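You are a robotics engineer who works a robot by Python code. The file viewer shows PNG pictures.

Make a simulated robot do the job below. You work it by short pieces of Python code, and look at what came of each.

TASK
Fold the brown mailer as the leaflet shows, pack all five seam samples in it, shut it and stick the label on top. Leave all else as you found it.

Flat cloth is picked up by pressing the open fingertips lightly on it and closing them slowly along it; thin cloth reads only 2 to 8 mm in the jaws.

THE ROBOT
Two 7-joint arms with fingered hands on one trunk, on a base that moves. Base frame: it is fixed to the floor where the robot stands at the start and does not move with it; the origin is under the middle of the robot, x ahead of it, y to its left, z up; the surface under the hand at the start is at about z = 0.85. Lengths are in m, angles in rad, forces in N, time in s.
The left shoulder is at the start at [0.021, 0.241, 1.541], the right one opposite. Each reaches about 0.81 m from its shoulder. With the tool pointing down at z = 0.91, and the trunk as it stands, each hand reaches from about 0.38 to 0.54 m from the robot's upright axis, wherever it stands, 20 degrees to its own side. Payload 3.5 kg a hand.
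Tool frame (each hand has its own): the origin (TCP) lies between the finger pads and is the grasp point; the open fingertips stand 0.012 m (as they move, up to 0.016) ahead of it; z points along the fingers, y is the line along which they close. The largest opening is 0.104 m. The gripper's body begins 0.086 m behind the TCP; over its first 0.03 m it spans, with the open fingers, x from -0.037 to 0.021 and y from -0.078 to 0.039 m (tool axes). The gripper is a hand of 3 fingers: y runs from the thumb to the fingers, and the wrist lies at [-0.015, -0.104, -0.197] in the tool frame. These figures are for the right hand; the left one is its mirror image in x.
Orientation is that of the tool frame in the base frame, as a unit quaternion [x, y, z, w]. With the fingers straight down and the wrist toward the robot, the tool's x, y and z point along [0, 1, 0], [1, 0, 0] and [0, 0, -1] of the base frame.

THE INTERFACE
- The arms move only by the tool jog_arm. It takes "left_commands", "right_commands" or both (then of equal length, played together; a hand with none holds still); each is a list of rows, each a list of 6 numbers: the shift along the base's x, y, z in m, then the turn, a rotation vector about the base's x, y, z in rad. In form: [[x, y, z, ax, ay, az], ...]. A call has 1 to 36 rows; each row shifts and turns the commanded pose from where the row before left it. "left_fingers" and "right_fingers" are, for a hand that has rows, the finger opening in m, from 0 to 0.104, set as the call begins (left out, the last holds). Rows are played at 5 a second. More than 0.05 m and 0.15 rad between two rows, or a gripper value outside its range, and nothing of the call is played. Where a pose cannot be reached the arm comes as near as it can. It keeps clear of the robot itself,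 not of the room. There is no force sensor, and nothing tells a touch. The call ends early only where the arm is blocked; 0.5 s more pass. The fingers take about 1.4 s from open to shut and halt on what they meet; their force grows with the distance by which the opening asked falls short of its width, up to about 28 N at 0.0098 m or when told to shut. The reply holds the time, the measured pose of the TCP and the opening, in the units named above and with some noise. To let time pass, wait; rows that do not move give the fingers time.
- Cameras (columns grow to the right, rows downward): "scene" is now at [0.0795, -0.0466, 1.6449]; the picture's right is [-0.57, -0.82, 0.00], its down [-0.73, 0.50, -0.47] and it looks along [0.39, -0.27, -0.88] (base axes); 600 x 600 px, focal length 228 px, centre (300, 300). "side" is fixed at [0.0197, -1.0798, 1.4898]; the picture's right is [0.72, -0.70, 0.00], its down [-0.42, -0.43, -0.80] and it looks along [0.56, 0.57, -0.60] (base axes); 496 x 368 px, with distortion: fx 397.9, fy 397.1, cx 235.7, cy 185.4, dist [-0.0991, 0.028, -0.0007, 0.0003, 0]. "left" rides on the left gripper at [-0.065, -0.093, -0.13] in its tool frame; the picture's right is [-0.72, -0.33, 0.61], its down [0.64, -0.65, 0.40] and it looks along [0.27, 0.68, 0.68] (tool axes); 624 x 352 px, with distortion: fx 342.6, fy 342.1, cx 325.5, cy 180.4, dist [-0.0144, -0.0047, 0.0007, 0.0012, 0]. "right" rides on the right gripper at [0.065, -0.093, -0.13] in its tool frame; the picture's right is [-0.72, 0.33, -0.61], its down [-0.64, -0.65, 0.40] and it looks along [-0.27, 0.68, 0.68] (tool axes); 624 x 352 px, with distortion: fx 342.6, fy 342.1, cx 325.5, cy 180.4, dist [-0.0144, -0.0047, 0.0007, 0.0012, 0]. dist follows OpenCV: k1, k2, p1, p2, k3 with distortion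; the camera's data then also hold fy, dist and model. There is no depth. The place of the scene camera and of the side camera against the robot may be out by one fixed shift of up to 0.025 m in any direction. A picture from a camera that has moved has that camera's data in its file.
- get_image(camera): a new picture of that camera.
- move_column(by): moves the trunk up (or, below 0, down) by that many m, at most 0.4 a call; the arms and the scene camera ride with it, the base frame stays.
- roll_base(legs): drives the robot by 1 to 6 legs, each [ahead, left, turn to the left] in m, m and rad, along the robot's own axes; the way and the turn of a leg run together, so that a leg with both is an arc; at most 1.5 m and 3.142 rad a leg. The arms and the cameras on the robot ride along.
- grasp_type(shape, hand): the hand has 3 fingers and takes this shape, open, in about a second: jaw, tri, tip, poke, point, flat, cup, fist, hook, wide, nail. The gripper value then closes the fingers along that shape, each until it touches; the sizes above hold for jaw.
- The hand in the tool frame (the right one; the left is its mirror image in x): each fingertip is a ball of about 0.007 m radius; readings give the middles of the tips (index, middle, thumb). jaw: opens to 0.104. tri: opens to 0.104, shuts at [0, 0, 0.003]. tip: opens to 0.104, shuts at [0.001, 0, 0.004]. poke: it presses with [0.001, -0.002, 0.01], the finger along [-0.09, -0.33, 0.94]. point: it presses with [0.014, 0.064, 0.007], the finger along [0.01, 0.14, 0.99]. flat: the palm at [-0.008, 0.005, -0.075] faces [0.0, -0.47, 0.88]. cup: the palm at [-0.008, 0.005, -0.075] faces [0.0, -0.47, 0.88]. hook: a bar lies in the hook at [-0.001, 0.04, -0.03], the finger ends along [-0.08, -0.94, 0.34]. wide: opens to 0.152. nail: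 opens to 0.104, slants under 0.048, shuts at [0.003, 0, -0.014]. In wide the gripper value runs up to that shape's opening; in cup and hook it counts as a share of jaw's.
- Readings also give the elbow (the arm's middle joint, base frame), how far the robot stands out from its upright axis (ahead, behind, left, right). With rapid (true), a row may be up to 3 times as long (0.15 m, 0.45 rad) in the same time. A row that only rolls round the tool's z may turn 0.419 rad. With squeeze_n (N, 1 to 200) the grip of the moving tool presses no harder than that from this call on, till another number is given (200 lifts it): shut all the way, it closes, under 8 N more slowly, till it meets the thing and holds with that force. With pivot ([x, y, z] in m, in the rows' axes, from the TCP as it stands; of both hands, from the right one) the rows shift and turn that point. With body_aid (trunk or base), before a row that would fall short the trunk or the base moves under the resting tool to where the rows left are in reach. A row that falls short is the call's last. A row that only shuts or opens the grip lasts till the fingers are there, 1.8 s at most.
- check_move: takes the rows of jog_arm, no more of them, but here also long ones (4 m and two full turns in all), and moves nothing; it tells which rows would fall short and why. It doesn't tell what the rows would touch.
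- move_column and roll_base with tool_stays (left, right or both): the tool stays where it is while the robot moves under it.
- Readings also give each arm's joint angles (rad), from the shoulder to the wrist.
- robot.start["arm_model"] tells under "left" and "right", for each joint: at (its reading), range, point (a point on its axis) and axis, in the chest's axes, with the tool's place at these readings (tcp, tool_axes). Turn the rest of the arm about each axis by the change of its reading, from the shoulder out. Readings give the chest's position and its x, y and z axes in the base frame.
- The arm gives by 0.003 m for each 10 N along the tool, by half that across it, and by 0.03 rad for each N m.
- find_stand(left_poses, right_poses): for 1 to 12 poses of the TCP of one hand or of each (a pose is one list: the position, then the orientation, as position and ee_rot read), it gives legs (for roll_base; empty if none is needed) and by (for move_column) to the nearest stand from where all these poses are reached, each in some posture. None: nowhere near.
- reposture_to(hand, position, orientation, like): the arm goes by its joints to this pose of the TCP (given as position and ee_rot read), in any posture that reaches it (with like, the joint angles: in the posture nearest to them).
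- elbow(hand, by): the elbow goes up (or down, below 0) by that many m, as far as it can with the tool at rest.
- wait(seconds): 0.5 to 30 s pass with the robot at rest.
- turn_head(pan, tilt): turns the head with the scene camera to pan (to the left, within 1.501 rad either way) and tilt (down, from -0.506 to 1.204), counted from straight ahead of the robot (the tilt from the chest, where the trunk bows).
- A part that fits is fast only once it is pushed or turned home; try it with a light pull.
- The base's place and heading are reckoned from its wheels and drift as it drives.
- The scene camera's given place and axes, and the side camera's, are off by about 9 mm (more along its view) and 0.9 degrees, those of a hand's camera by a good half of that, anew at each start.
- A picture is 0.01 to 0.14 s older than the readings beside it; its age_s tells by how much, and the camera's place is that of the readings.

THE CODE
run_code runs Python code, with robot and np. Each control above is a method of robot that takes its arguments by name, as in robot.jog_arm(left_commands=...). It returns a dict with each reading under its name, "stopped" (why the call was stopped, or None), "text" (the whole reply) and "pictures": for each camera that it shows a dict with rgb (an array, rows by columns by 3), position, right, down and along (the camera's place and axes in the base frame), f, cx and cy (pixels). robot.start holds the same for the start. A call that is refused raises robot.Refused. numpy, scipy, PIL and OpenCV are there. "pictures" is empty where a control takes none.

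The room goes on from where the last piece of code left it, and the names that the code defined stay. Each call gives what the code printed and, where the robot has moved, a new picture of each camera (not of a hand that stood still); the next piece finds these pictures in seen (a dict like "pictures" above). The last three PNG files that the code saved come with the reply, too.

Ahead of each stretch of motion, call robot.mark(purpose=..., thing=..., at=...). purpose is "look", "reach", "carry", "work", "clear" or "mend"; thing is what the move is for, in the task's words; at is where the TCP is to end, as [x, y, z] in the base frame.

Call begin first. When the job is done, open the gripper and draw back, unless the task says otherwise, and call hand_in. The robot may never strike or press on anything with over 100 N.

Request:
begin()

```text
The code runs in /workdir/runs/start0.
clock: 0.0
left_position: [0.2804, -0.0452, 1.0665]
left_ee_rot: [0.707, 0.707, 0.0, 0.001]
left_width: 0.1034
left_shape: jaw
left_fingertips: [[-0.0062, 0.0579, 0.0029], [0.0105, 0.0588, 0.0039], [0.0, -0.0592, 0.0023]]
left_joint angles: [0.178, 0.068, -1.227, 1.745, -0.419, -1.518, 1.216]
left_elbow: [0.0857, 0.2348, 1.2433]
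right_position: [0.2858, -0.4145, 1.0333]
right_ee_rot: [0.707, 0.707, 0.0, 0.002]
right_width: 0.1039
right_shape: jaw
right_fingertips: [[0.0064, 0.0576, 0.0027], [-0.0115, 0.0589, 0.0038], [0.0003, -0.0587, 0.002]]
right_joint angles: [-0.574, 0.73, 0.086, 1.848, 0.555, -0.623, 0.206]
right_elbow: [-0.0784, -0.4431, 1.3363]
trunk travel left (down, up): [-0.635, 0.119]
robot x, y, heading: [0.0009, 0.0033, -0.0]
stands out: [0.362, 0.24, 0.304, 0.511]
chest position: [0.0015, 0.0011, 1.5407]
chest axes: [[1.0, 0.0, -0.003], [0.0, 1.0, 0.0], [0.003, 0.0, 1.0]]
head pan, tilt: [-0.6, 1.077]
at 0 s; pictures: scene, right, left, side
```

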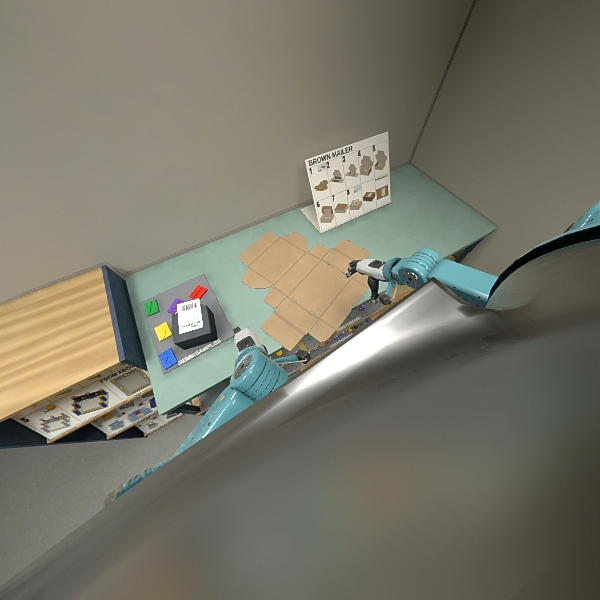

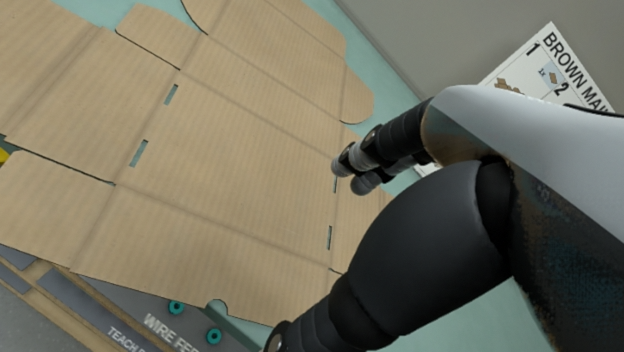

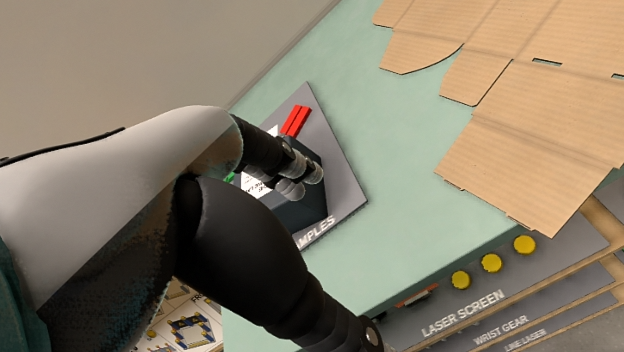

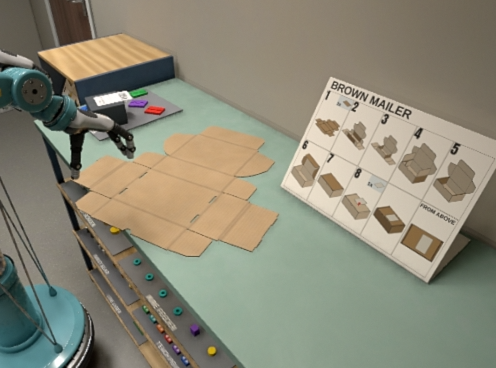

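```python
import numpy as np, cv2, os, json
from PIL import Image
print(robot.start.keys())
for k,v in robot.start['pictures'].items():
    print(k,{a:(b.shape if a=='rgb' else b) for a,b in v.items()})
print(robot.start['arm_model'])
def crop(img,box,s,name):
    x0,y0,x1,y1=box
    im=cv2.resize(img[y0:y1,x0:x1],None,fx=s,fy=s,interpolation=cv2.INTER_CUBIC)
    Image.fromarray(im).save(name)
P=robot.start['pictures']
crop(P['side']['rgb'],(270,65,496,295),5,'a.png')
crop(P['scene']['rgb'],(295,120,405,240),8,'b.png')
crop(P['scene']['rgb'],(130,210,400,400),4,'c.png')
print([m for m in dir(robot) if not m.startswith('_')])
```

```text
dict_keys(['stopped', 'text', 'clock', 'left_position', 'left_ee_rot', 'left_width', 'left_shape', 'left_fingertips', 'left_joint angles', 'left_elbow', 'right_position', 'right_ee_rot', 'right_width', 'right_shape', 'right_fingertips', 'right_joint angles', 'right_elbow', 'trunk travel left (down, up)', 'robot x, y, heading', 'stands out', 'chest position', 'chest axes', 'head pan, tilt', 'pictures', 'arm_model'])
scene {'position': array([ 0.0795, -0.0466,  1.6449]), 'right': array([-0.5653, -0.8249,  0.    ]), 'down': array([-0.7266,  0.498 , -0.4733]), 'along': array([ 0.3904, -0.2676, -0.8809]), 'f': 228.5, 'cx': 300.0, 'cy': 300.0, 'age_s': 0.027, 'rgb': (600, 600, 3)}
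right {'position': array([ 0.1939, -0.3468,  1.1632]), 'right': array([ 0.3273, -0.7191,  0.613 ]), 'down': array([-0.6526, -0.6411, -0.4038]), 'along': array([ 0.6834, -0.268 , -0.6791]), 'f': 342.6, 'cx': 325.5, 'cy': 180.4, 'fy': 342.1, 'dist': array([-0.0144, -0.0047,  0.0007,  0.0012,  0.    ]), 'model': 'radial', 'age_s': 0.046, 'rgb': (352, 624, 3)}
left {'position': array([ 0.1867, -0.109 ,  1.196 ]), 'right': array([-0.3281, -0.7194, -0.6121]), 'down': array([-0.6534,  0.6409, -0.403 ]), 'along': array([ 0.6822,  0.2678, -0.6803]), 'f': 342.6, 'cx': 325.5, 'cy': 180.4, 'fy': 342.1, 'dist': array([-0.0144, -0.0047,  0.0007,  0.0012,  0.    ]), 'model': 'radial', 'age_s': 0.026, 'rgb': (352, 624, 3)}
side {'position': array([ 0.0197, -1.0798,  1.4898]), 'right': array([ 0.7151, -0.699 ,  0.    ]), 'down': array([-0.4211, -0.4308, -0.7982]), 'along': array([ 0.558 ,  0.5708, -0.6024]), 'f': 397.9, 'cx': 235.7, 'cy': 185.4, 'fy': 397.1, 'dist': array([-0.0991,  0.028 , -0.0007,  0.0003,  0.    ]), 'model': 'radial', 'age_s': 0.023, 'rgb': (368, 496, 3)}
{'left': {'at': [0.17785, 0.06737, -1.22679, 1.7455, -0.41923, -1.51913, 1.21632], 'range': [[-1.15192, 2.96706], [-0.40143, 2.56563], [-2.56563, 2.56563], [0.03491, 2.51327], [-2.86234, 2.86234], [-2.00713, 2.00713], [-3.00197, 3.00197]], 'point': [[0.02, 0.1735, 0.0], [0.02, 0.2405, 0.0], [0.036, 0.2466, -0.0889], [0.0831, 0.2338, -0.2962], [0.1172, 0.1476, -0.3091], [0.1753, -0.0297, -0.2773], [0.2086, -0.0297, -0.3211]], 'axis': [[0.0, -1.0, 0.0], [0.9842, 0.0, 0.1769], [-0.1765, -0.0673, 0.982], [-0.9225, -0.3365, -0.1889], [-0.3073, 0.9367, -0.168], [-0.7476, -0.3469, -0.5664], [-0.6039, -0.0001, 0.7971]], 'slides': [False, False, False, False, False, False, False], 'tcp': [0.2803, -0.0448, -0.4742], 'tool_axes':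 [[0.0002, 1.0, 0.0002], [1.0, -0.0002, 0.0026], [0.0026, 0.0002, -1.0]]}, 'right': {'at': [-0.57404, 0.72885, 0.08622, 1.84761, 0.55519, -0.62238, 0.20612], 'range': [[-1.15192, 2.96706], [-0.40143, 2.56563], [-2.56563, 2.56563], [0.03491, 2.51327], [-2.86234, 2.86234], [-2.00713, 2.00713], [-3.00197, 3.00197]], 'point': [[0.02, -0.1735, 0.0], [0.02, -0.2405, 0.0], [-0.0167, -0.3008, -0.0567], [-0.0772, -0.4432, -0.2031], [0.0026, -0.4514, -0.2512], [0.1816, -0.4287, -0.3086], [0.2148, -0.4287, -0.3524]], 'axis': [[0.0, -1.0, 0.0], [-0.8397, 0.0, 0.543], [-0.405, -0.666, -0.6264], [0.288, -0.7432, 0.6039], [0.9454, 0.1202, -0.3029], [0.1644, -0.9785, 0.1246], [0.6041, 0.0, -0.7969]], 'slides': [False, False, False, False, False, False, False], 'tcp': [0.2866, -0.4136, -0.5056], 'tool_axes': [[-0.0012, 1.0, -0.0009], [1.0, 0.0012, 0.0029], [0.0029, -0.0009, -1.0]]}}
['Refused', 'start']
at 0 s; pictures: a.png, b.png, c.png
```

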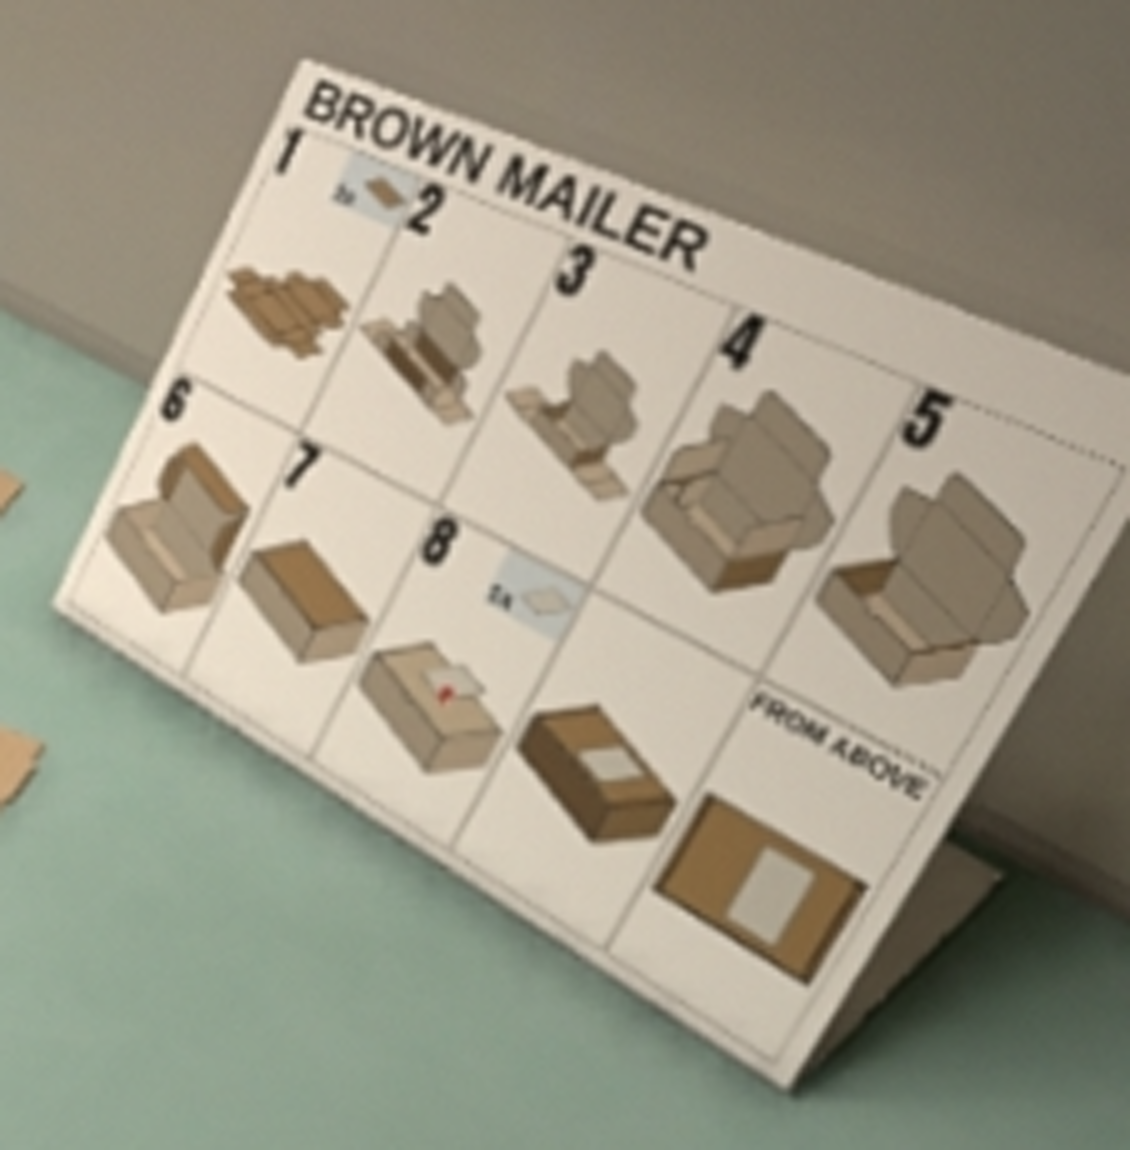

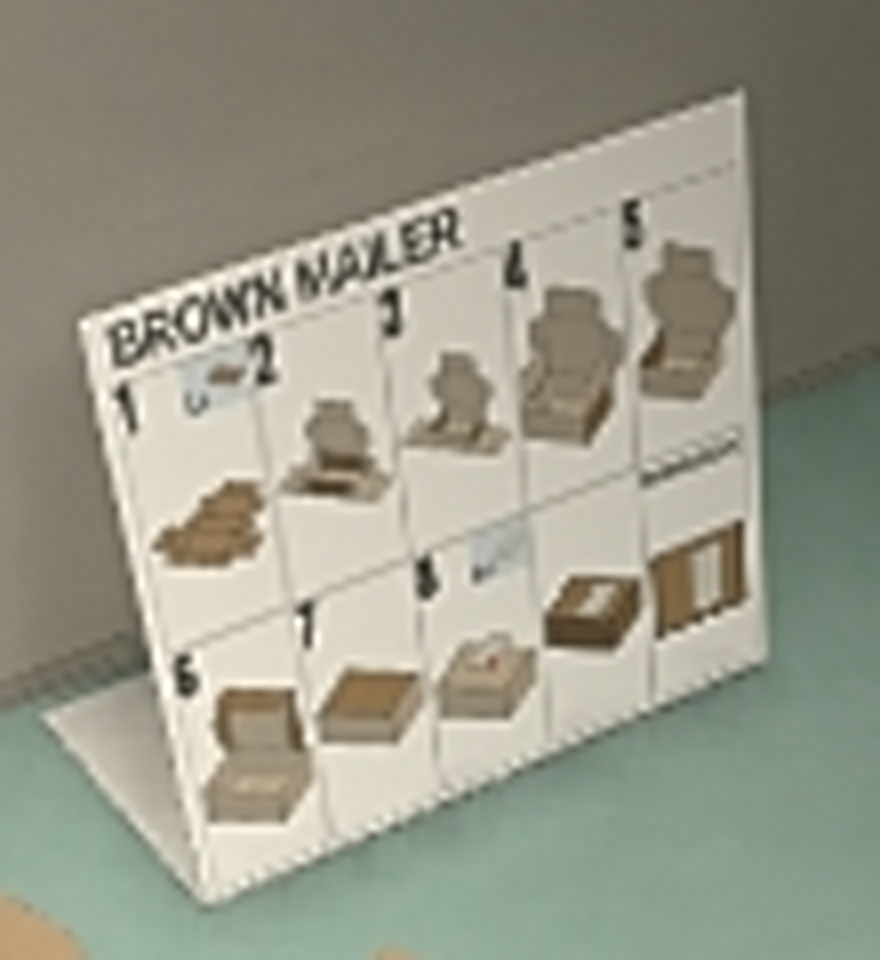

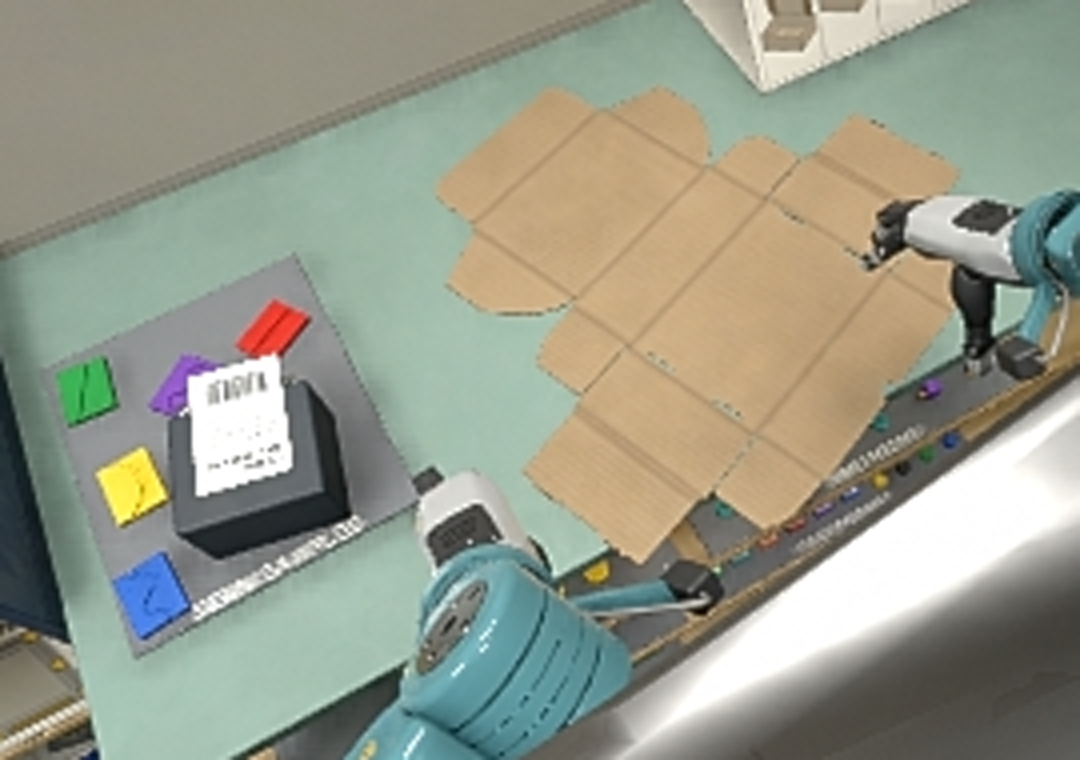

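```python
import time
r=robot.get_image(camera='side')
print(r.keys(), r['text'])
def grab(cam,n=6):
    ims=[];
    for i in range(n):
        r=robot.get_image(camera=cam)
        p=r['pictures'][cam]; ims.append(p['rgb'].astype(np.float32))
    p=dict(p); p['rgb']=np.clip(np.mean(ims,0),0,255).astype(np.uint8)
    return p
t=time.time()
S={c:grab(c,8) for c in ['scene','side','left','right']}
print(time.time()-t)
def proj(p,X):
    X=np.asarray(X,float); d=X-p['position']
    x=d@p['right'];y=d@p['down'];z=d@p['along']
    x=x/z;y=y/z
    if 'dist' in p:
        k1,k2,p1,p2,k3=p['dist']; r2=x*x+y*y
        g=1+k1*r2+k2*r2*r2+k3*r2**3
        x,y=x*g+2*p1*x*y+p2*(r2+2*x*x), y*g+p1*(r2+2*y*y)+2*p2*x*y
    u=p['f']*x+p['cx']; v=p.get('fy',p['f'])*y+p['cy']
    bad=z<=0.01
    return np.stack([np.where(bad,-1e4,u),np.where(bad,-1e4,v)],-1)
def ray(p,u,v):
    K=np.array([[p['f'],0,p['cx']],[0,p.get('fy',p['f']),p['cy']],[0,0,1]])
    if 'dist' in p:
        x,y=cv2.undistortPoints(np.array([[[u,v]]],float),K,np.array(p['dist'],float))[0,0]
    else: x,y=(u-p['cx'])/p['f'],(v-p['cy'])/p['f']
    d=x*p['right']+y*p['down']+p['along']
    return d/np.linalg.norm(d)
def onz(p,u,v,z):
    d=ray(p,u,v); return p['position']+d*(z-p['position'][2])/d[2]
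def ortho(p,z,x0,x1,y0,y1,res=0.001,name=None,grid=0.05):
    # image: up = +x, right = -y
    xs=np.arange(x1,x0,-res); ys=np.arange(y1,y0,-res)
    X=np.stack(list(np.meshgrid(xs,ys,indexing='ij'))+[np.full((len(xs),len(ys)),z)],-1)
    uv=proj(p,X).astype(np.float32)
    im=cv2.remap(p['rgb'],uv[...,0],uv[...,1],cv2.INTER_CUBIC)
    if grid:
        im=im.copy()
        for x in np.arange(np.ceil(x0/grid)*grid,x1,grid):
            r_=int(round((x1-x)/res)); cv2.putText(im,'%.2f'%x,(2,r_),0,0.4,(255,255,0),1)
            for y in np.arange(np.ceil(y0/grid)*grid,y1,grid):
                c=int(round((y1-y)/res)); cv2.drawMarker(im,(c,r_),(0,0,255),cv2.MARKER_CROSS,6,1)
        for y in np.arange(np.ceil(y0/grid)*grid,y1,grid):
            c=int(round((y1-y)/res)); cv2.putText(im,'%.2f'%y,(c-15,12),0,0.4,(255,255,0),1)
    if name: Image.fromarray(im).save(name)
    return im
ortho(S['scene'],0.85,0.15,0.9,-0.75,0.4,0.001,'a.png')
ortho(S['side'],0.85,0.15,0.9,-0.75,0.4,0.001,'b.png')
src=np.float32([[270+303/5,65+60/5],[270+1210/5,65+402/5],[270+792/5,65+1090/5],[270+55/5,65+603/5]])
dst=np.float32([[0,0],[1600,0],[1600,1100],[0,1100]])
im=cv2.warpPerspective(S['side']['rgb'],cv2.getPerspectiveTransform(src,dst),(1600,1100),flags=cv2.INTER_LANCZOS4)
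Image.fromarray(im).save('c.png')
```

```text
dict_keys(['stopped', 'text', 'taken', 'pictures']) taken
33.2387113571167
at 0 s; pictures: a.png, b.png, c.png
```

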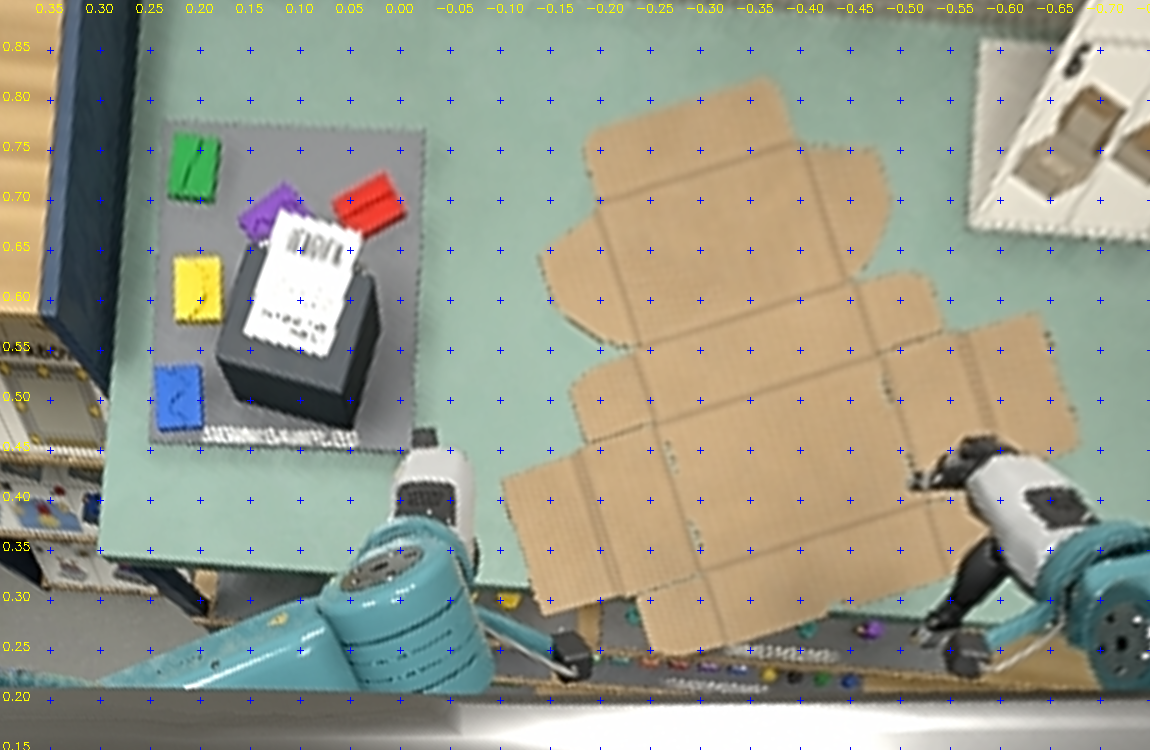

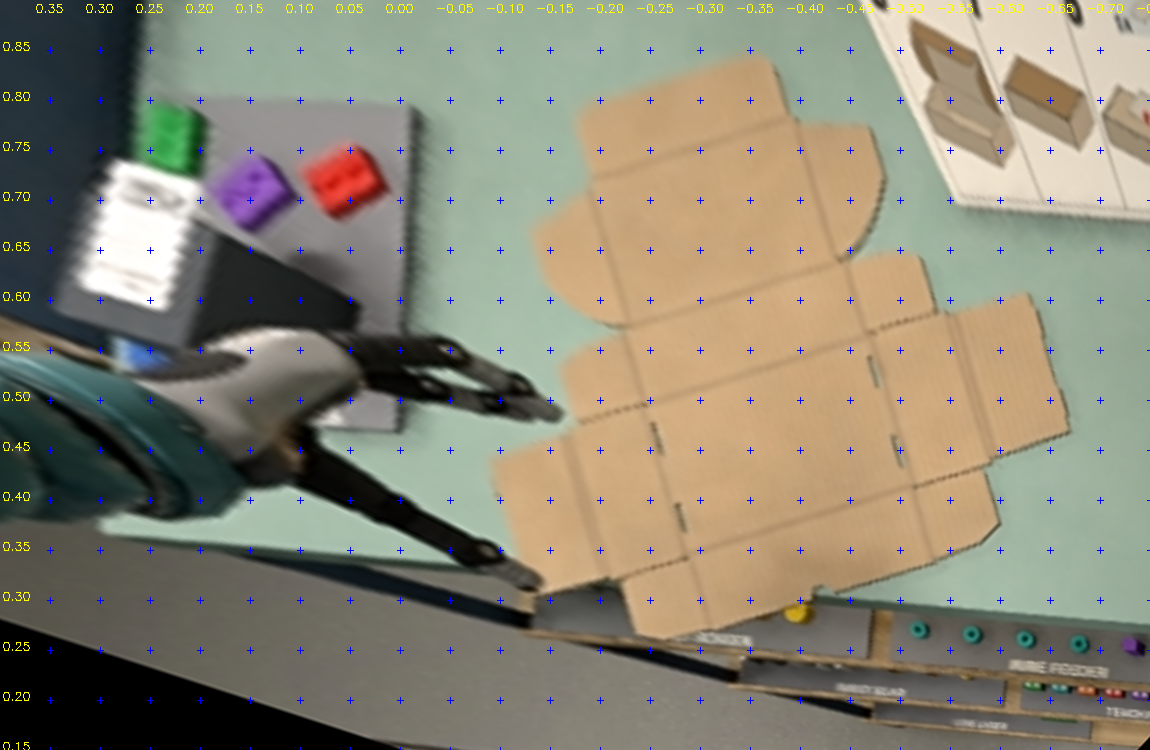

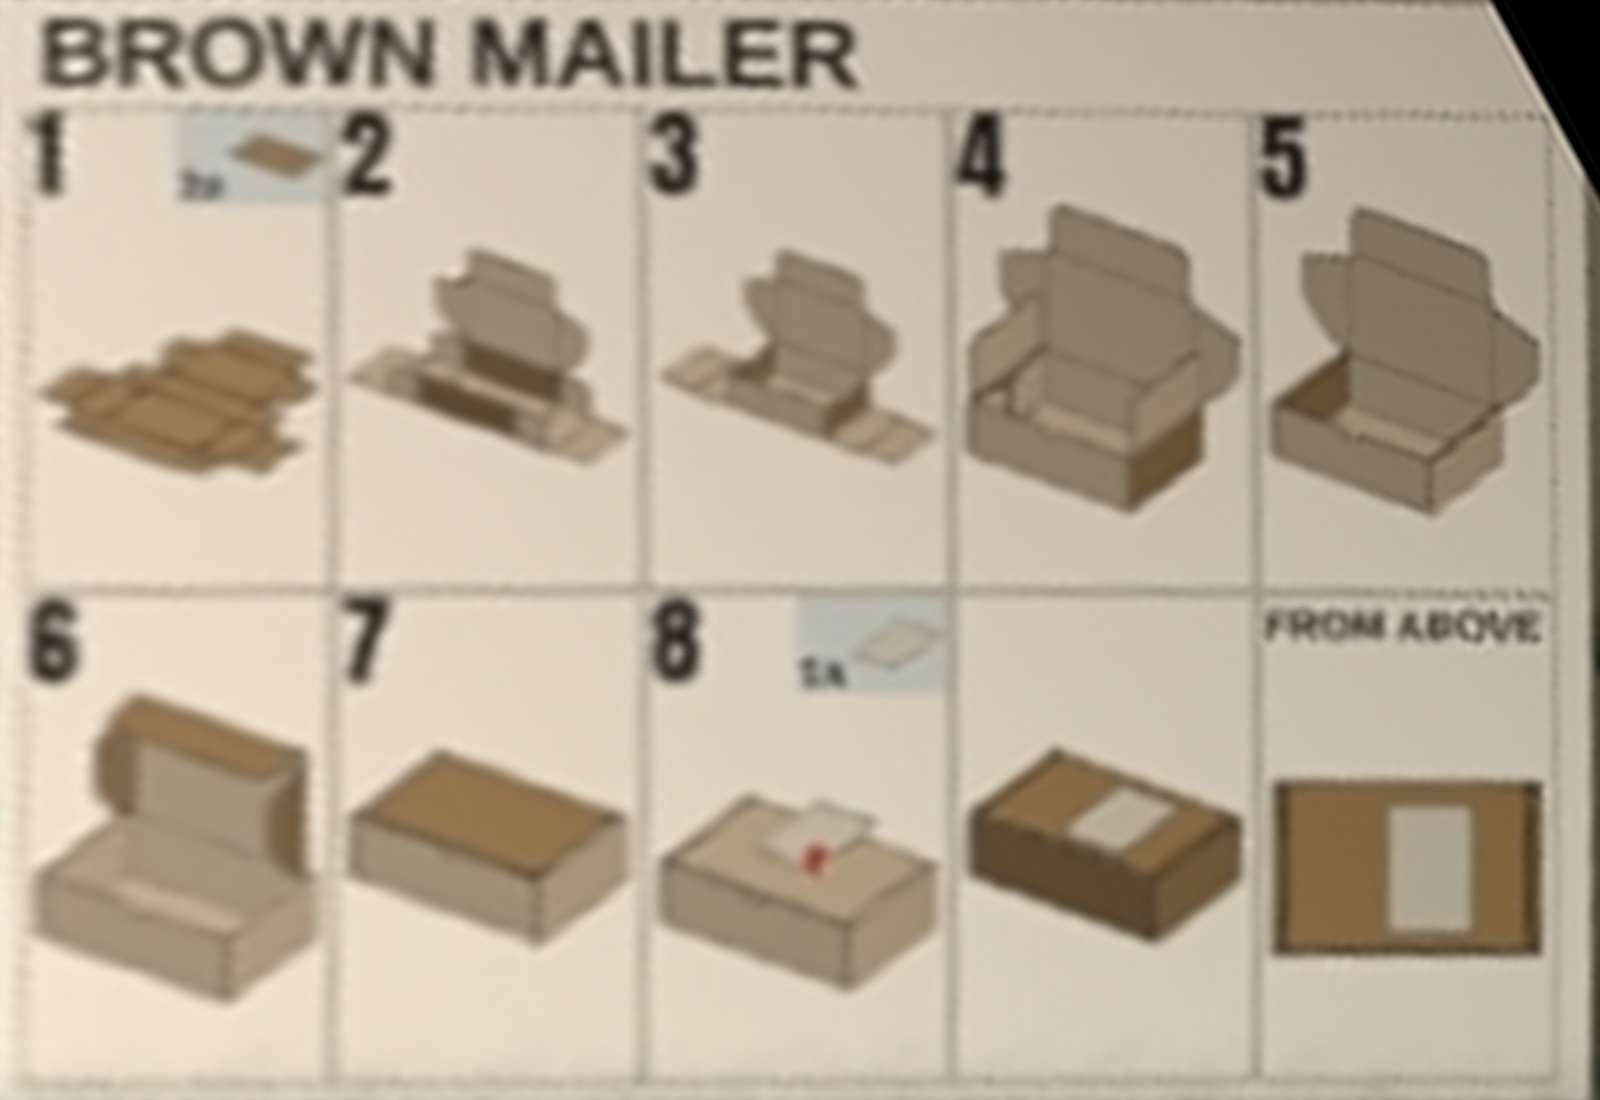

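```python
ortho(S['right'],0.85,0.2,0.9,-0.7,-0.05,0.0006,'a.png')
ortho(S['left'],0.85,0.2,0.9,-0.4,0.3,0.0006,'b.png')
crop(S['left']['rgb'],(200,60,400,270),5,'c.png')
```

```text
at 0 s; pictures: a.png, b.png, c.png
```

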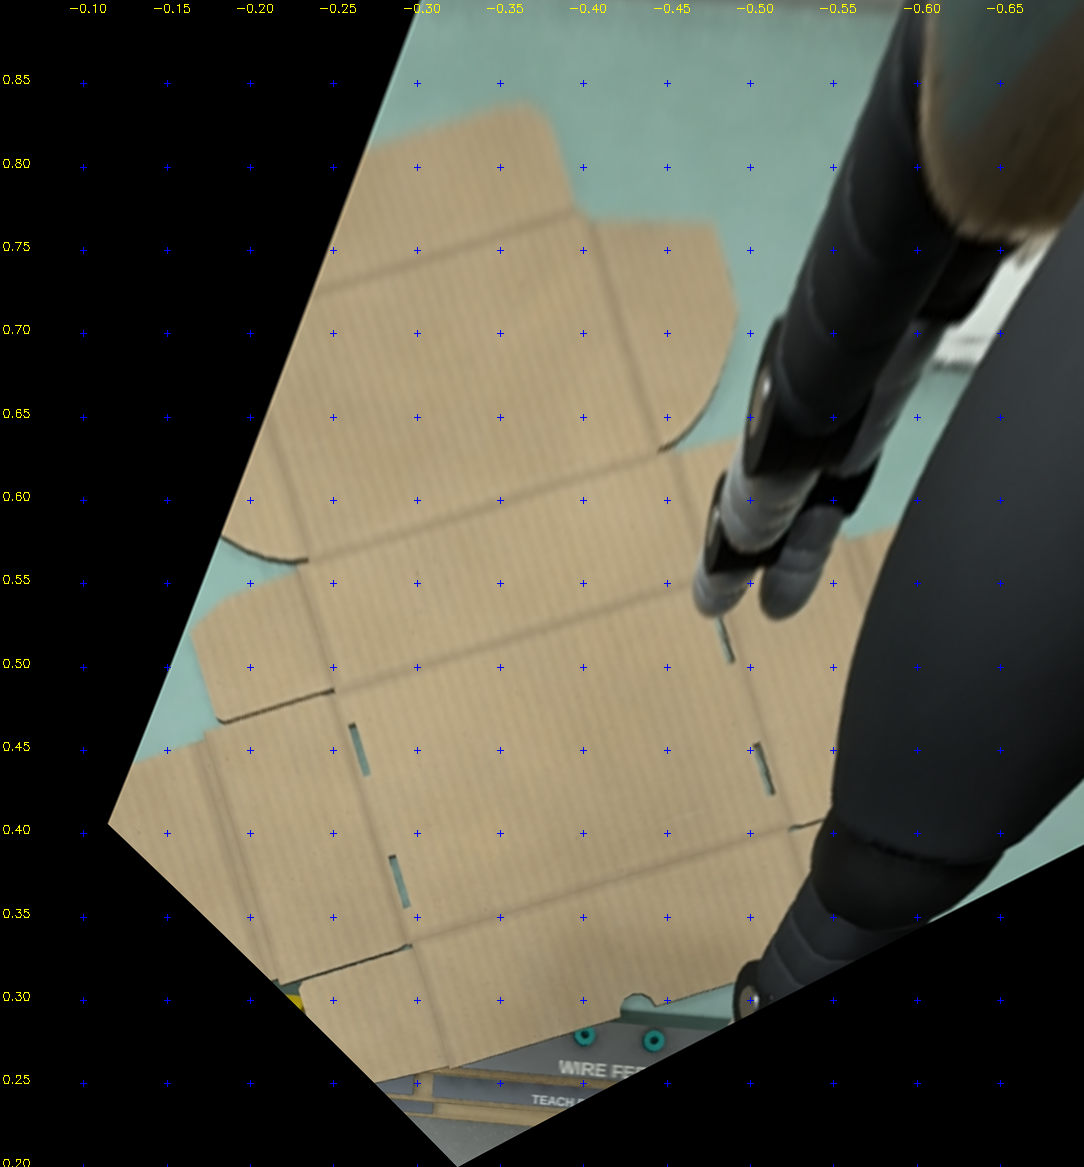

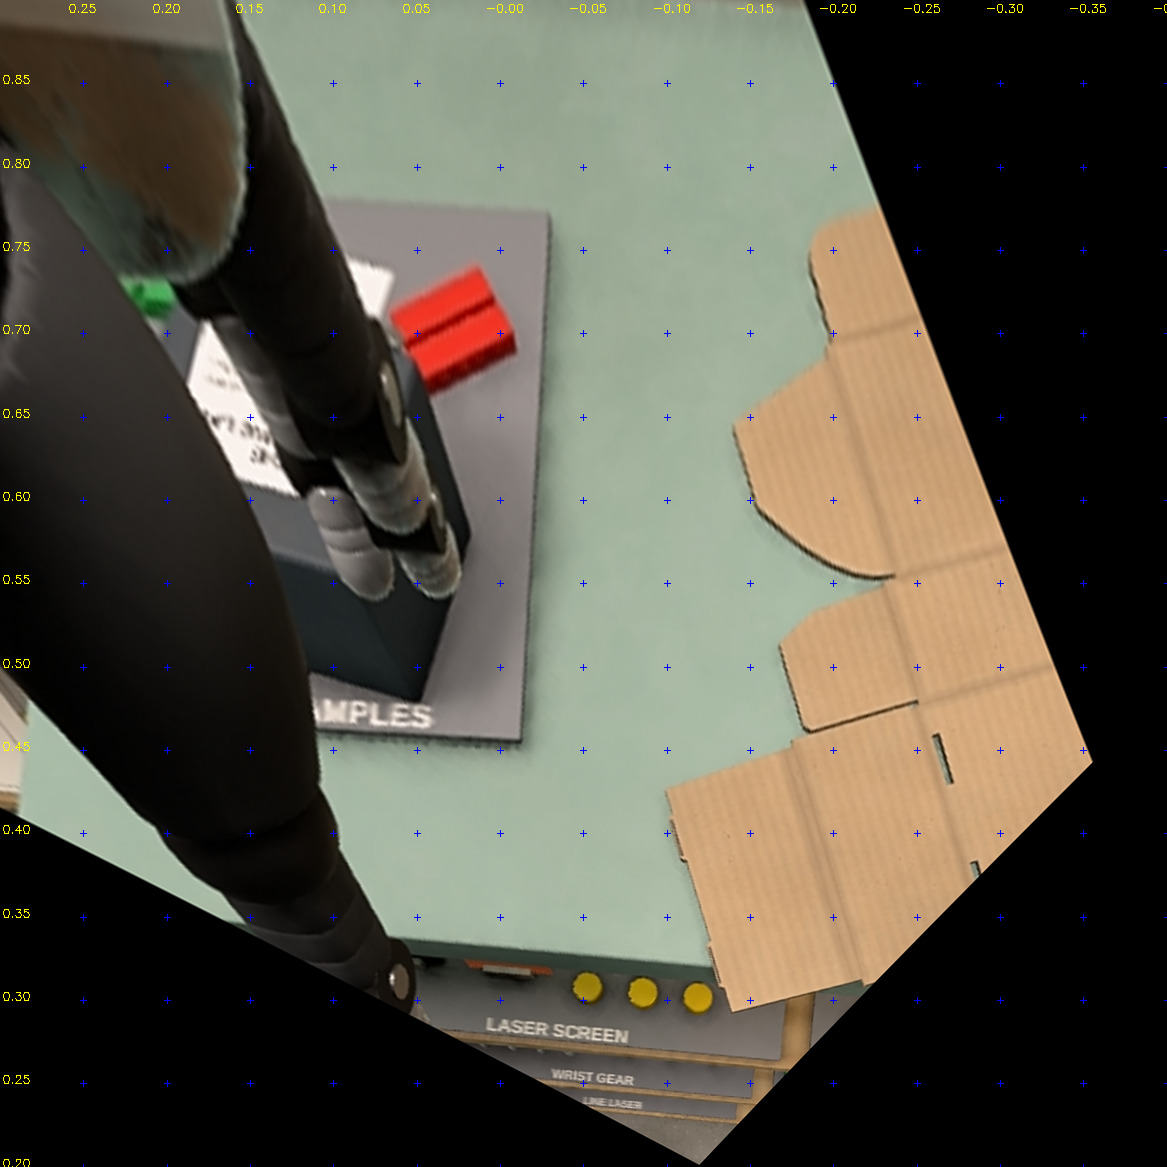

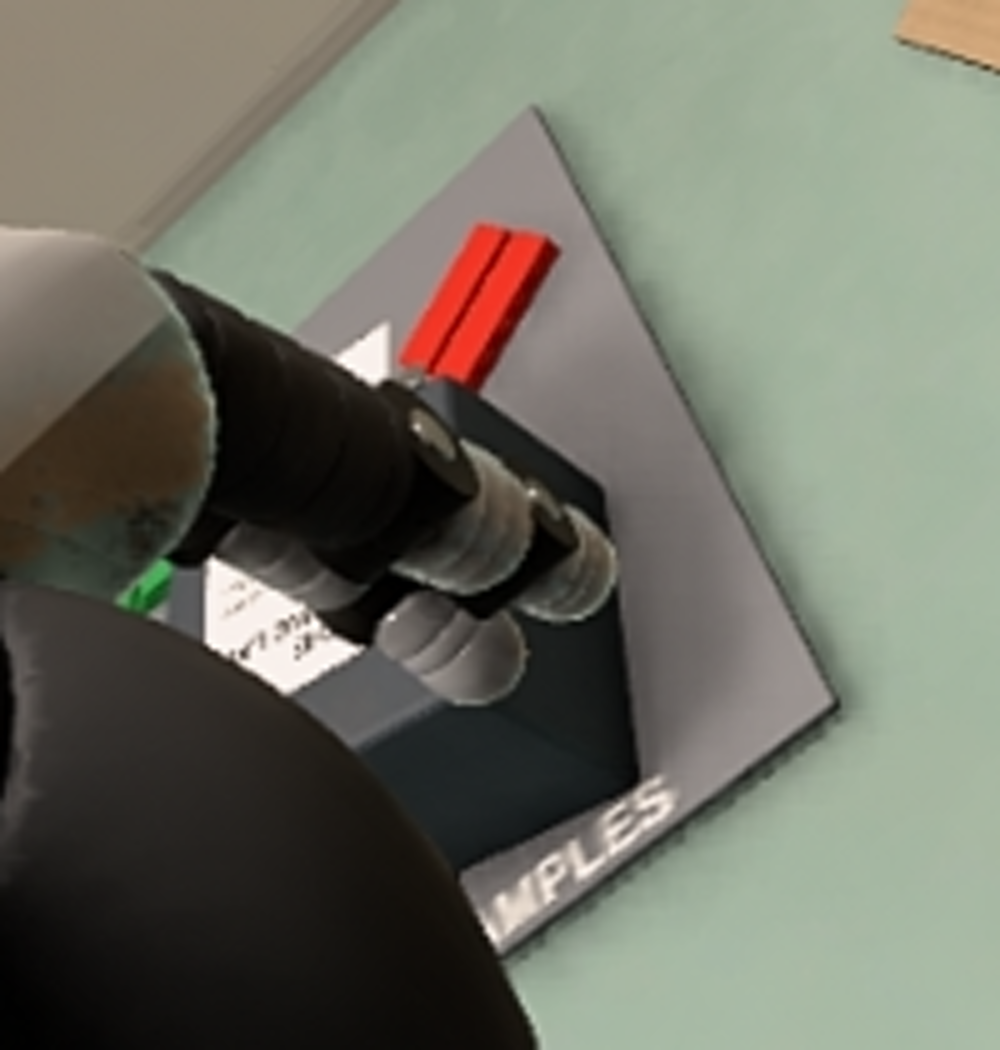

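```python
from scipy.spatial.transform import Rotation as Rot
from scipy.optimize import least_squares
AM=robot.start['arm_model']
def rodr(a,t):
    a=np.asarray(a,float);a=a/np.linalg.norm(a)
    K=np.array([[0,-a[2],a[1]],[a[2],0,-a[0]],[-a[1],a[0],0]])
    return np.eye(3)+np.sin(t)*K+(1-np.cos(t))*K@K
def fk(h,q,full=False):
    m=AM[h];R=np.eye(3);t=np.zeros(3);pts=[];axs=[]
    for i in range(7):
        p=np.array(m['point'][i]);a=np.array(m['axis'][i])
        pts.append(R@p+t);axs.append(R@a)
        Ri=rodr(a,q[i]-m['at'][i]);ti=p-Ri@p
        t=R@ti+t;R=R@Ri
    P=R@np.array(m['tcp'])+t; A=R@np.array(m['tool_axes']).T
    return (P,A,np.array(pts),np.array(axs)) if full else (P,A)
for h in ['left','right']:
    P_,A_,pts,axs=fk(h,np.zeros(7),True)
    print(h,P_.round(3),'\n',A_.round(3),'\n',pts.round(3),'\n',axs.round(3))
crop(S['side']['rgb'],(0,50,200,220),6,'a.png')
crop(S['side']['rgb'],(0,170,260,368),5,'b.png')
crop(S['scene']['rgb'],(335,235,455,325),9,'c.png')
r=robot.check_move(right_commands=[[0.2,0,-0.15,0,0,0],[0.1,0,0,0,0,0],[0.1,0,0,0,0,0]])
print(r)
```

```text
left [-0.015  0.225 -0.8  ] 
 [[ 0.     0.799 -0.602]
 [ 1.    -0.     0.   ]
 [ 0.    -0.602 -0.799]] 
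 [[ 0.02   0.174  0.   ]
 [ 0.02   0.24   0.   ]
 [ 0.02   0.241 -0.091]
 [ 0.049  0.24  -0.302]
 [ 0.02   0.241 -0.391]
 [ 0.02   0.24  -0.58 ]
 [ 0.02   0.241 -0.635]] 
 [[ 0. -1.  0.]
 [ 1.  0. -0.]
 [ 0.  0.  1.]
 [ 0. -1. -0.]
 [ 0. -0.  1.]
 [ 0. -1. -0.]
 [ 0. -0.  1.]]
right [-0.015 -0.225 -0.8  ] 
 [[ 0.     0.799 -0.602]
 [ 1.    -0.     0.   ]
 [ 0.    -0.602 -0.799]] 
 [[ 0.02  -0.174  0.   ]
 [ 0.02  -0.24   0.   ]
 [ 0.02  -0.24  -0.091]
 [ 0.049 -0.24  -0.302]
 [ 0.02  -0.241 -0.391]
 [ 0.02  -0.241 -0.58 ]
 [ 0.02  -0.241 -0.635]] 
 [[ 0. -1.  0.]
 [-1.  0. -0.]
 [ 0. -0. -1.]
 [ 0. -1. -0.]
 [-0.  0. -1.]
 [ 0. -1. -0.]
 [ 0.  0. -1.]]
{'stopped': None, 'text': 'right hand would fall short: row 1, 2, 3 (row 1: the arm is stretched; short by 0.035 m and 0.0 rad; the last pose is in reach with the trunk moved by -0.4 m; with body_aid the robot looks for a place from which the rows are in reach)\nright fingertips at the last pose, as now bent (base frame): [[0.744, -0.408, 0.881], [0.745, -0.425, 0.88], [0.627, -0.414, 0.882]]', 'right hand would fall short': 'row 1, 2, 3 (row 1: the arm is stretched; short by 0.035 m and 0.0 rad; the last pose is in reach with the trunk moved by -0.4 m; with body_aid the robot looks for a place from which the rows are in reach)', 'right fingertips at the last pose, as now bent (base frame)': [[0.744, -0.408, 0.881], [0.745, -0.425, 0.88], [0.627, -0.414, 0.882]], 'pictures': {}}
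at 0 s; pictures: scene, side, a.png, b.png, c.png
```

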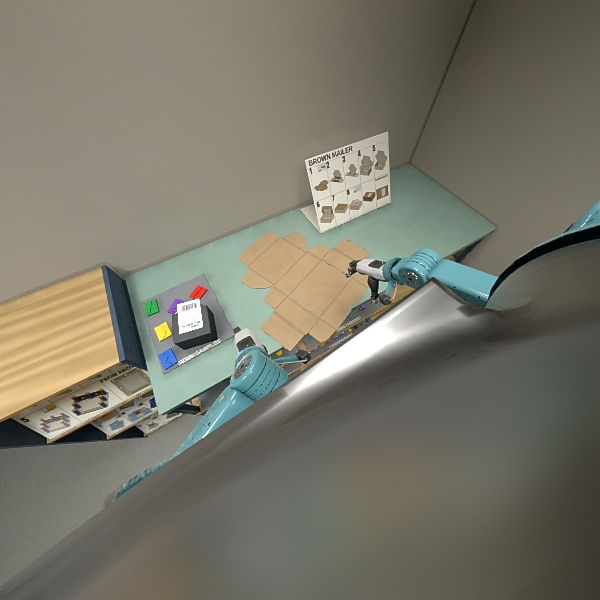

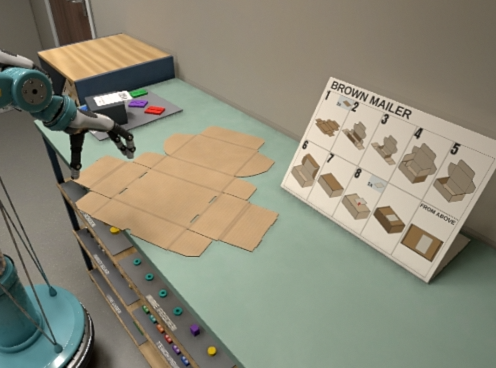

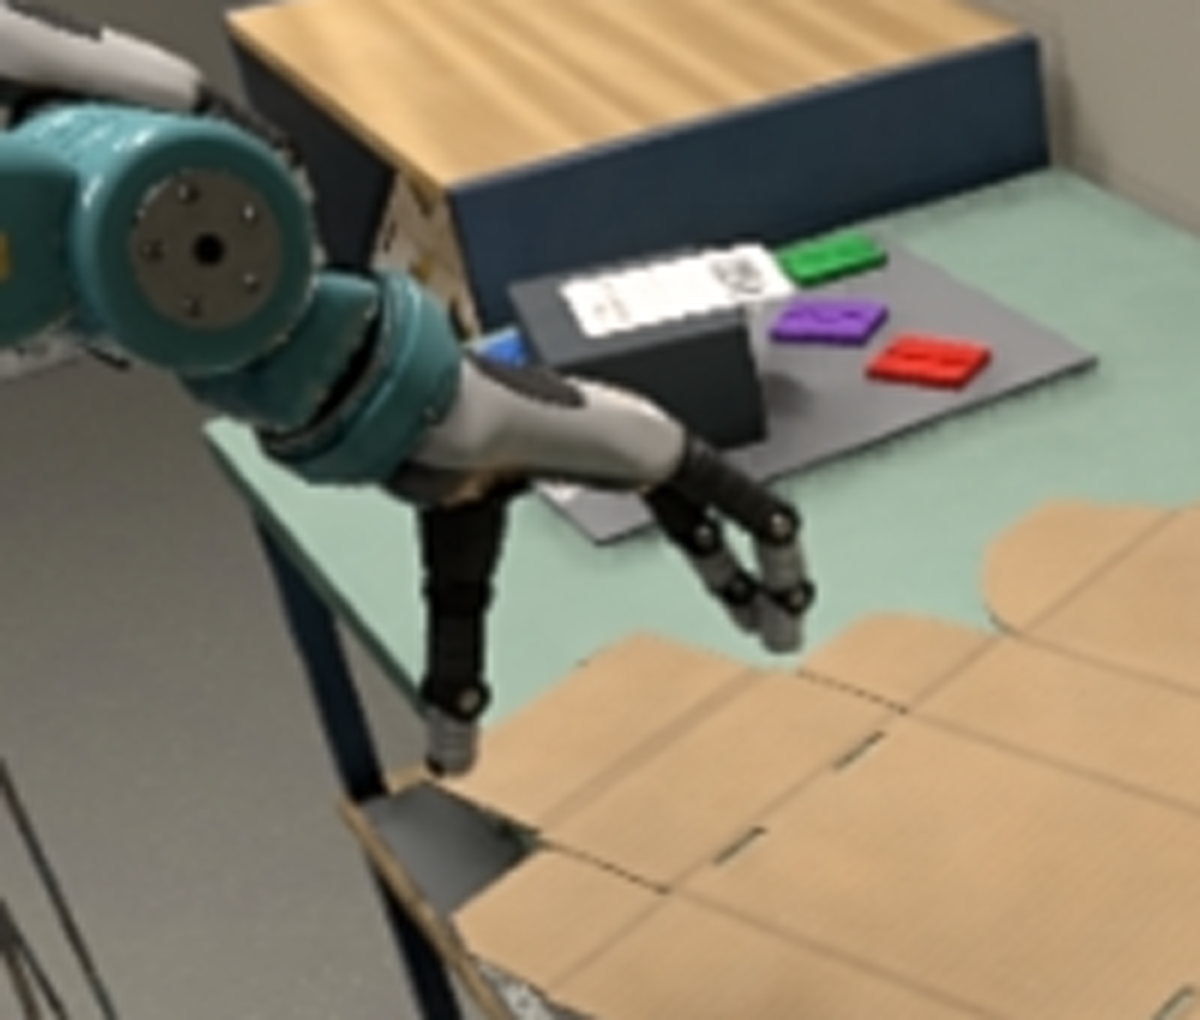

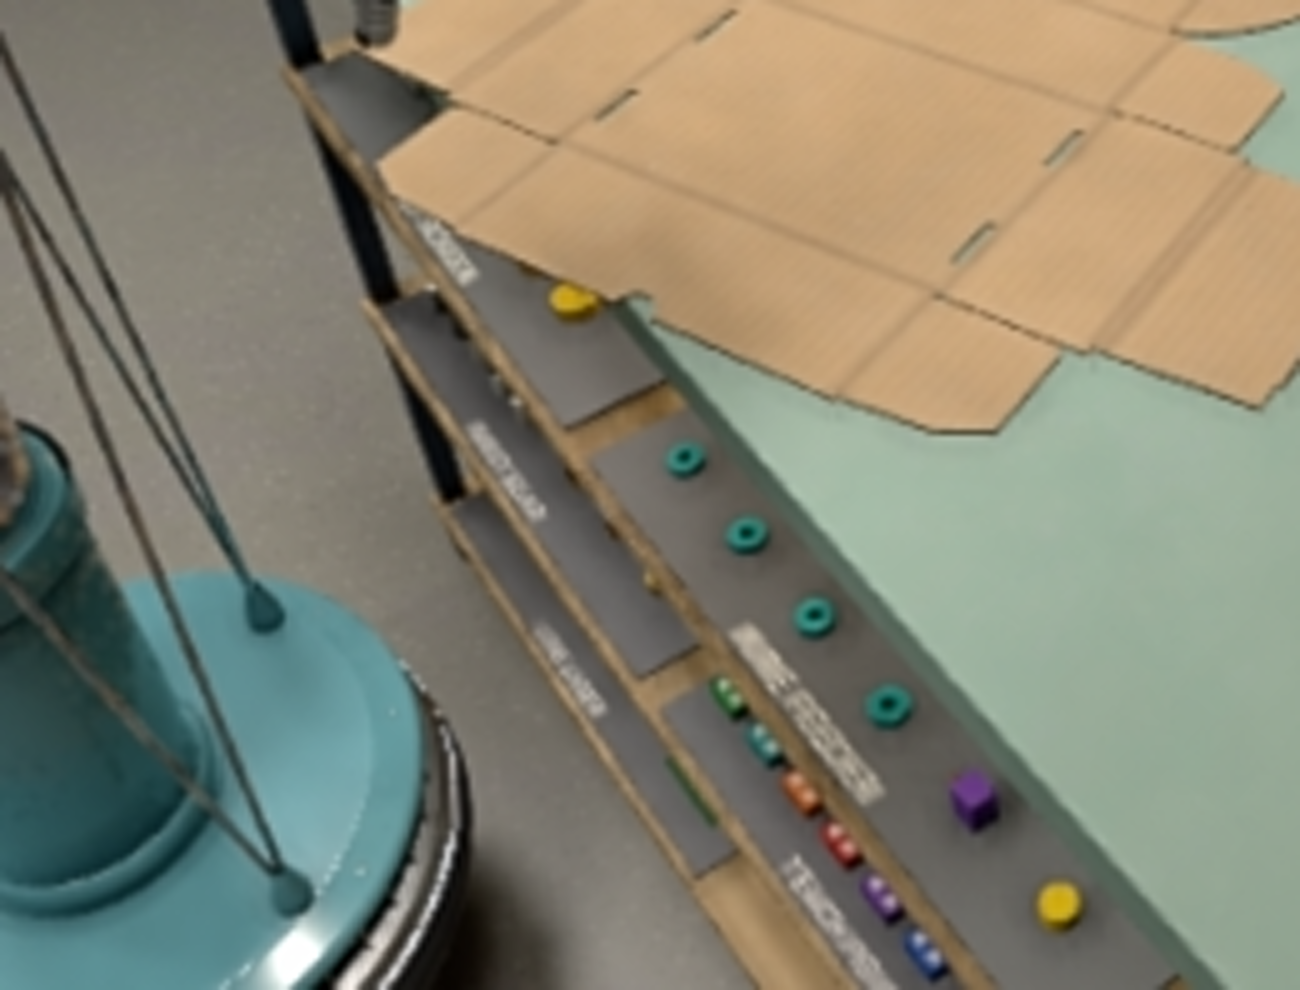

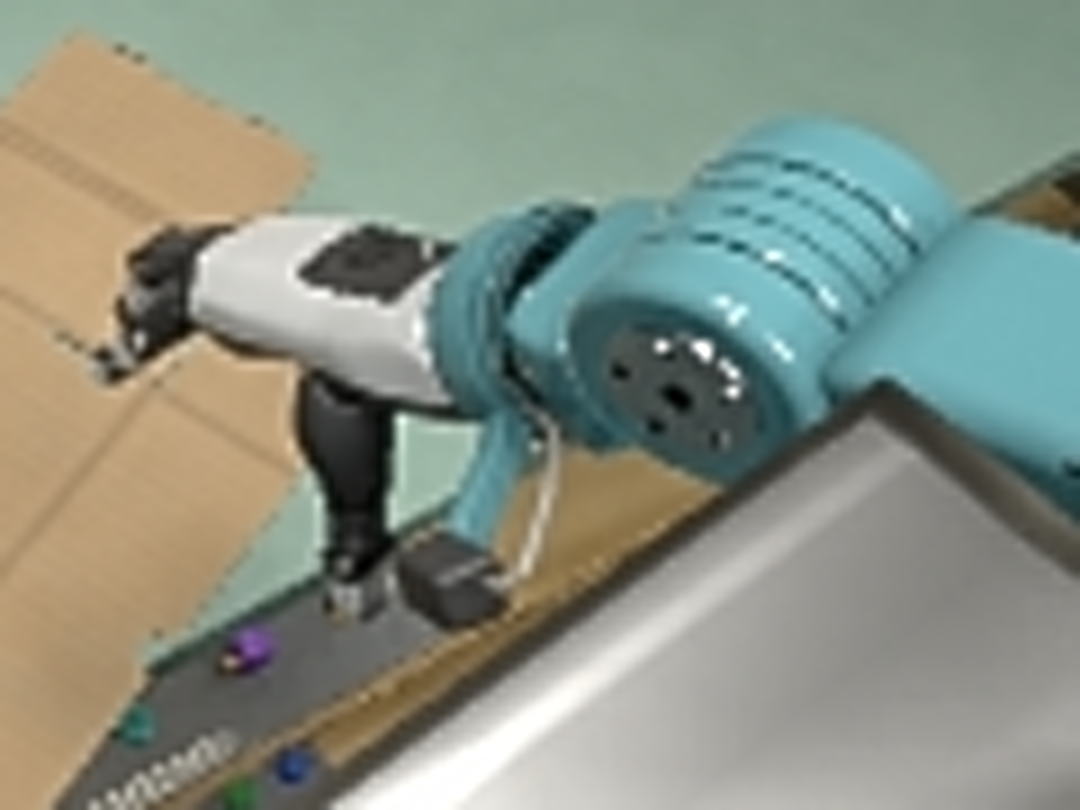

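```python
def Rz(a): return rodr([0,0,1],a)
def Rx(a): return rodr([1,0,0],a)
def Ry(a): return rodr([0,1,0],a)
D=np.pi/180
def orthoF(p,O,U,V,u0,u1,v0,v1,res,name=None,grid=0.02,gain=True):
    # up = +U, right = -V
    us=np.arange(u1,u0,-res); vs=np.arange(v1,v0,-res)
    uu,vv=np.meshgrid(us,vs,indexing='ij')
    X=np.asarray(O)+uu[...,None]*np.asarray(U)+vv[...,None]*np.asarray(V)
    uv=proj(p,X).astype(np.float32)
    im=cv2.remap(p['rgb'],uv[...,0],uv[...,1],cv2.INTER_CUBIC).copy()
    if grid:
        for x in np.arange(np.ceil(u0/grid)*grid,u1,grid):
            r_=int(round((u1-x)/res)); cv2.putText(im,'%d'%round(x*1000),(2,r_+4),0,0.4,(255,255,0),1)
            for y in np.arange(np.ceil(v0/grid)*grid,v1,grid):
                c=int(round((v1-y)/res)); cv2.drawMarker(im,(c,r_),(0,0,255),cv2.MARKER_CROSS,4,1)
        for y in np.arange(np.ceil(v0/grid)*grid,v1,grid):
            c=int(round((v1-y)/res)); cv2.putText(im,'%d'%round(y*1000),(c-12,12),0,0.35,(255,255,0),1)
    if name: Image.fromarray(im).save(name)
    return im
psi=16.6*D; O=np.array([0.4445,-0.387,0.853]); Rb=Rz(psi)
orthoF(S['right'],O,Rb[:,0],Rb[:,1],-0.18,0.42,-0.25,0.3,0.0005,'a.png')
orthoF(S['left'],O,Rb[:,0],Rb[:,1],-0.12,0.42,0.0,0.32,0.0005,'b.png')
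orthoF(S['side'],O,Rb[:,0],Rb[:,1],-0.18,0.42,-0.32,0.32,0.0005,'c.png')
```

```text
at 0 s; pictures: a.png, b.png, c.png
```

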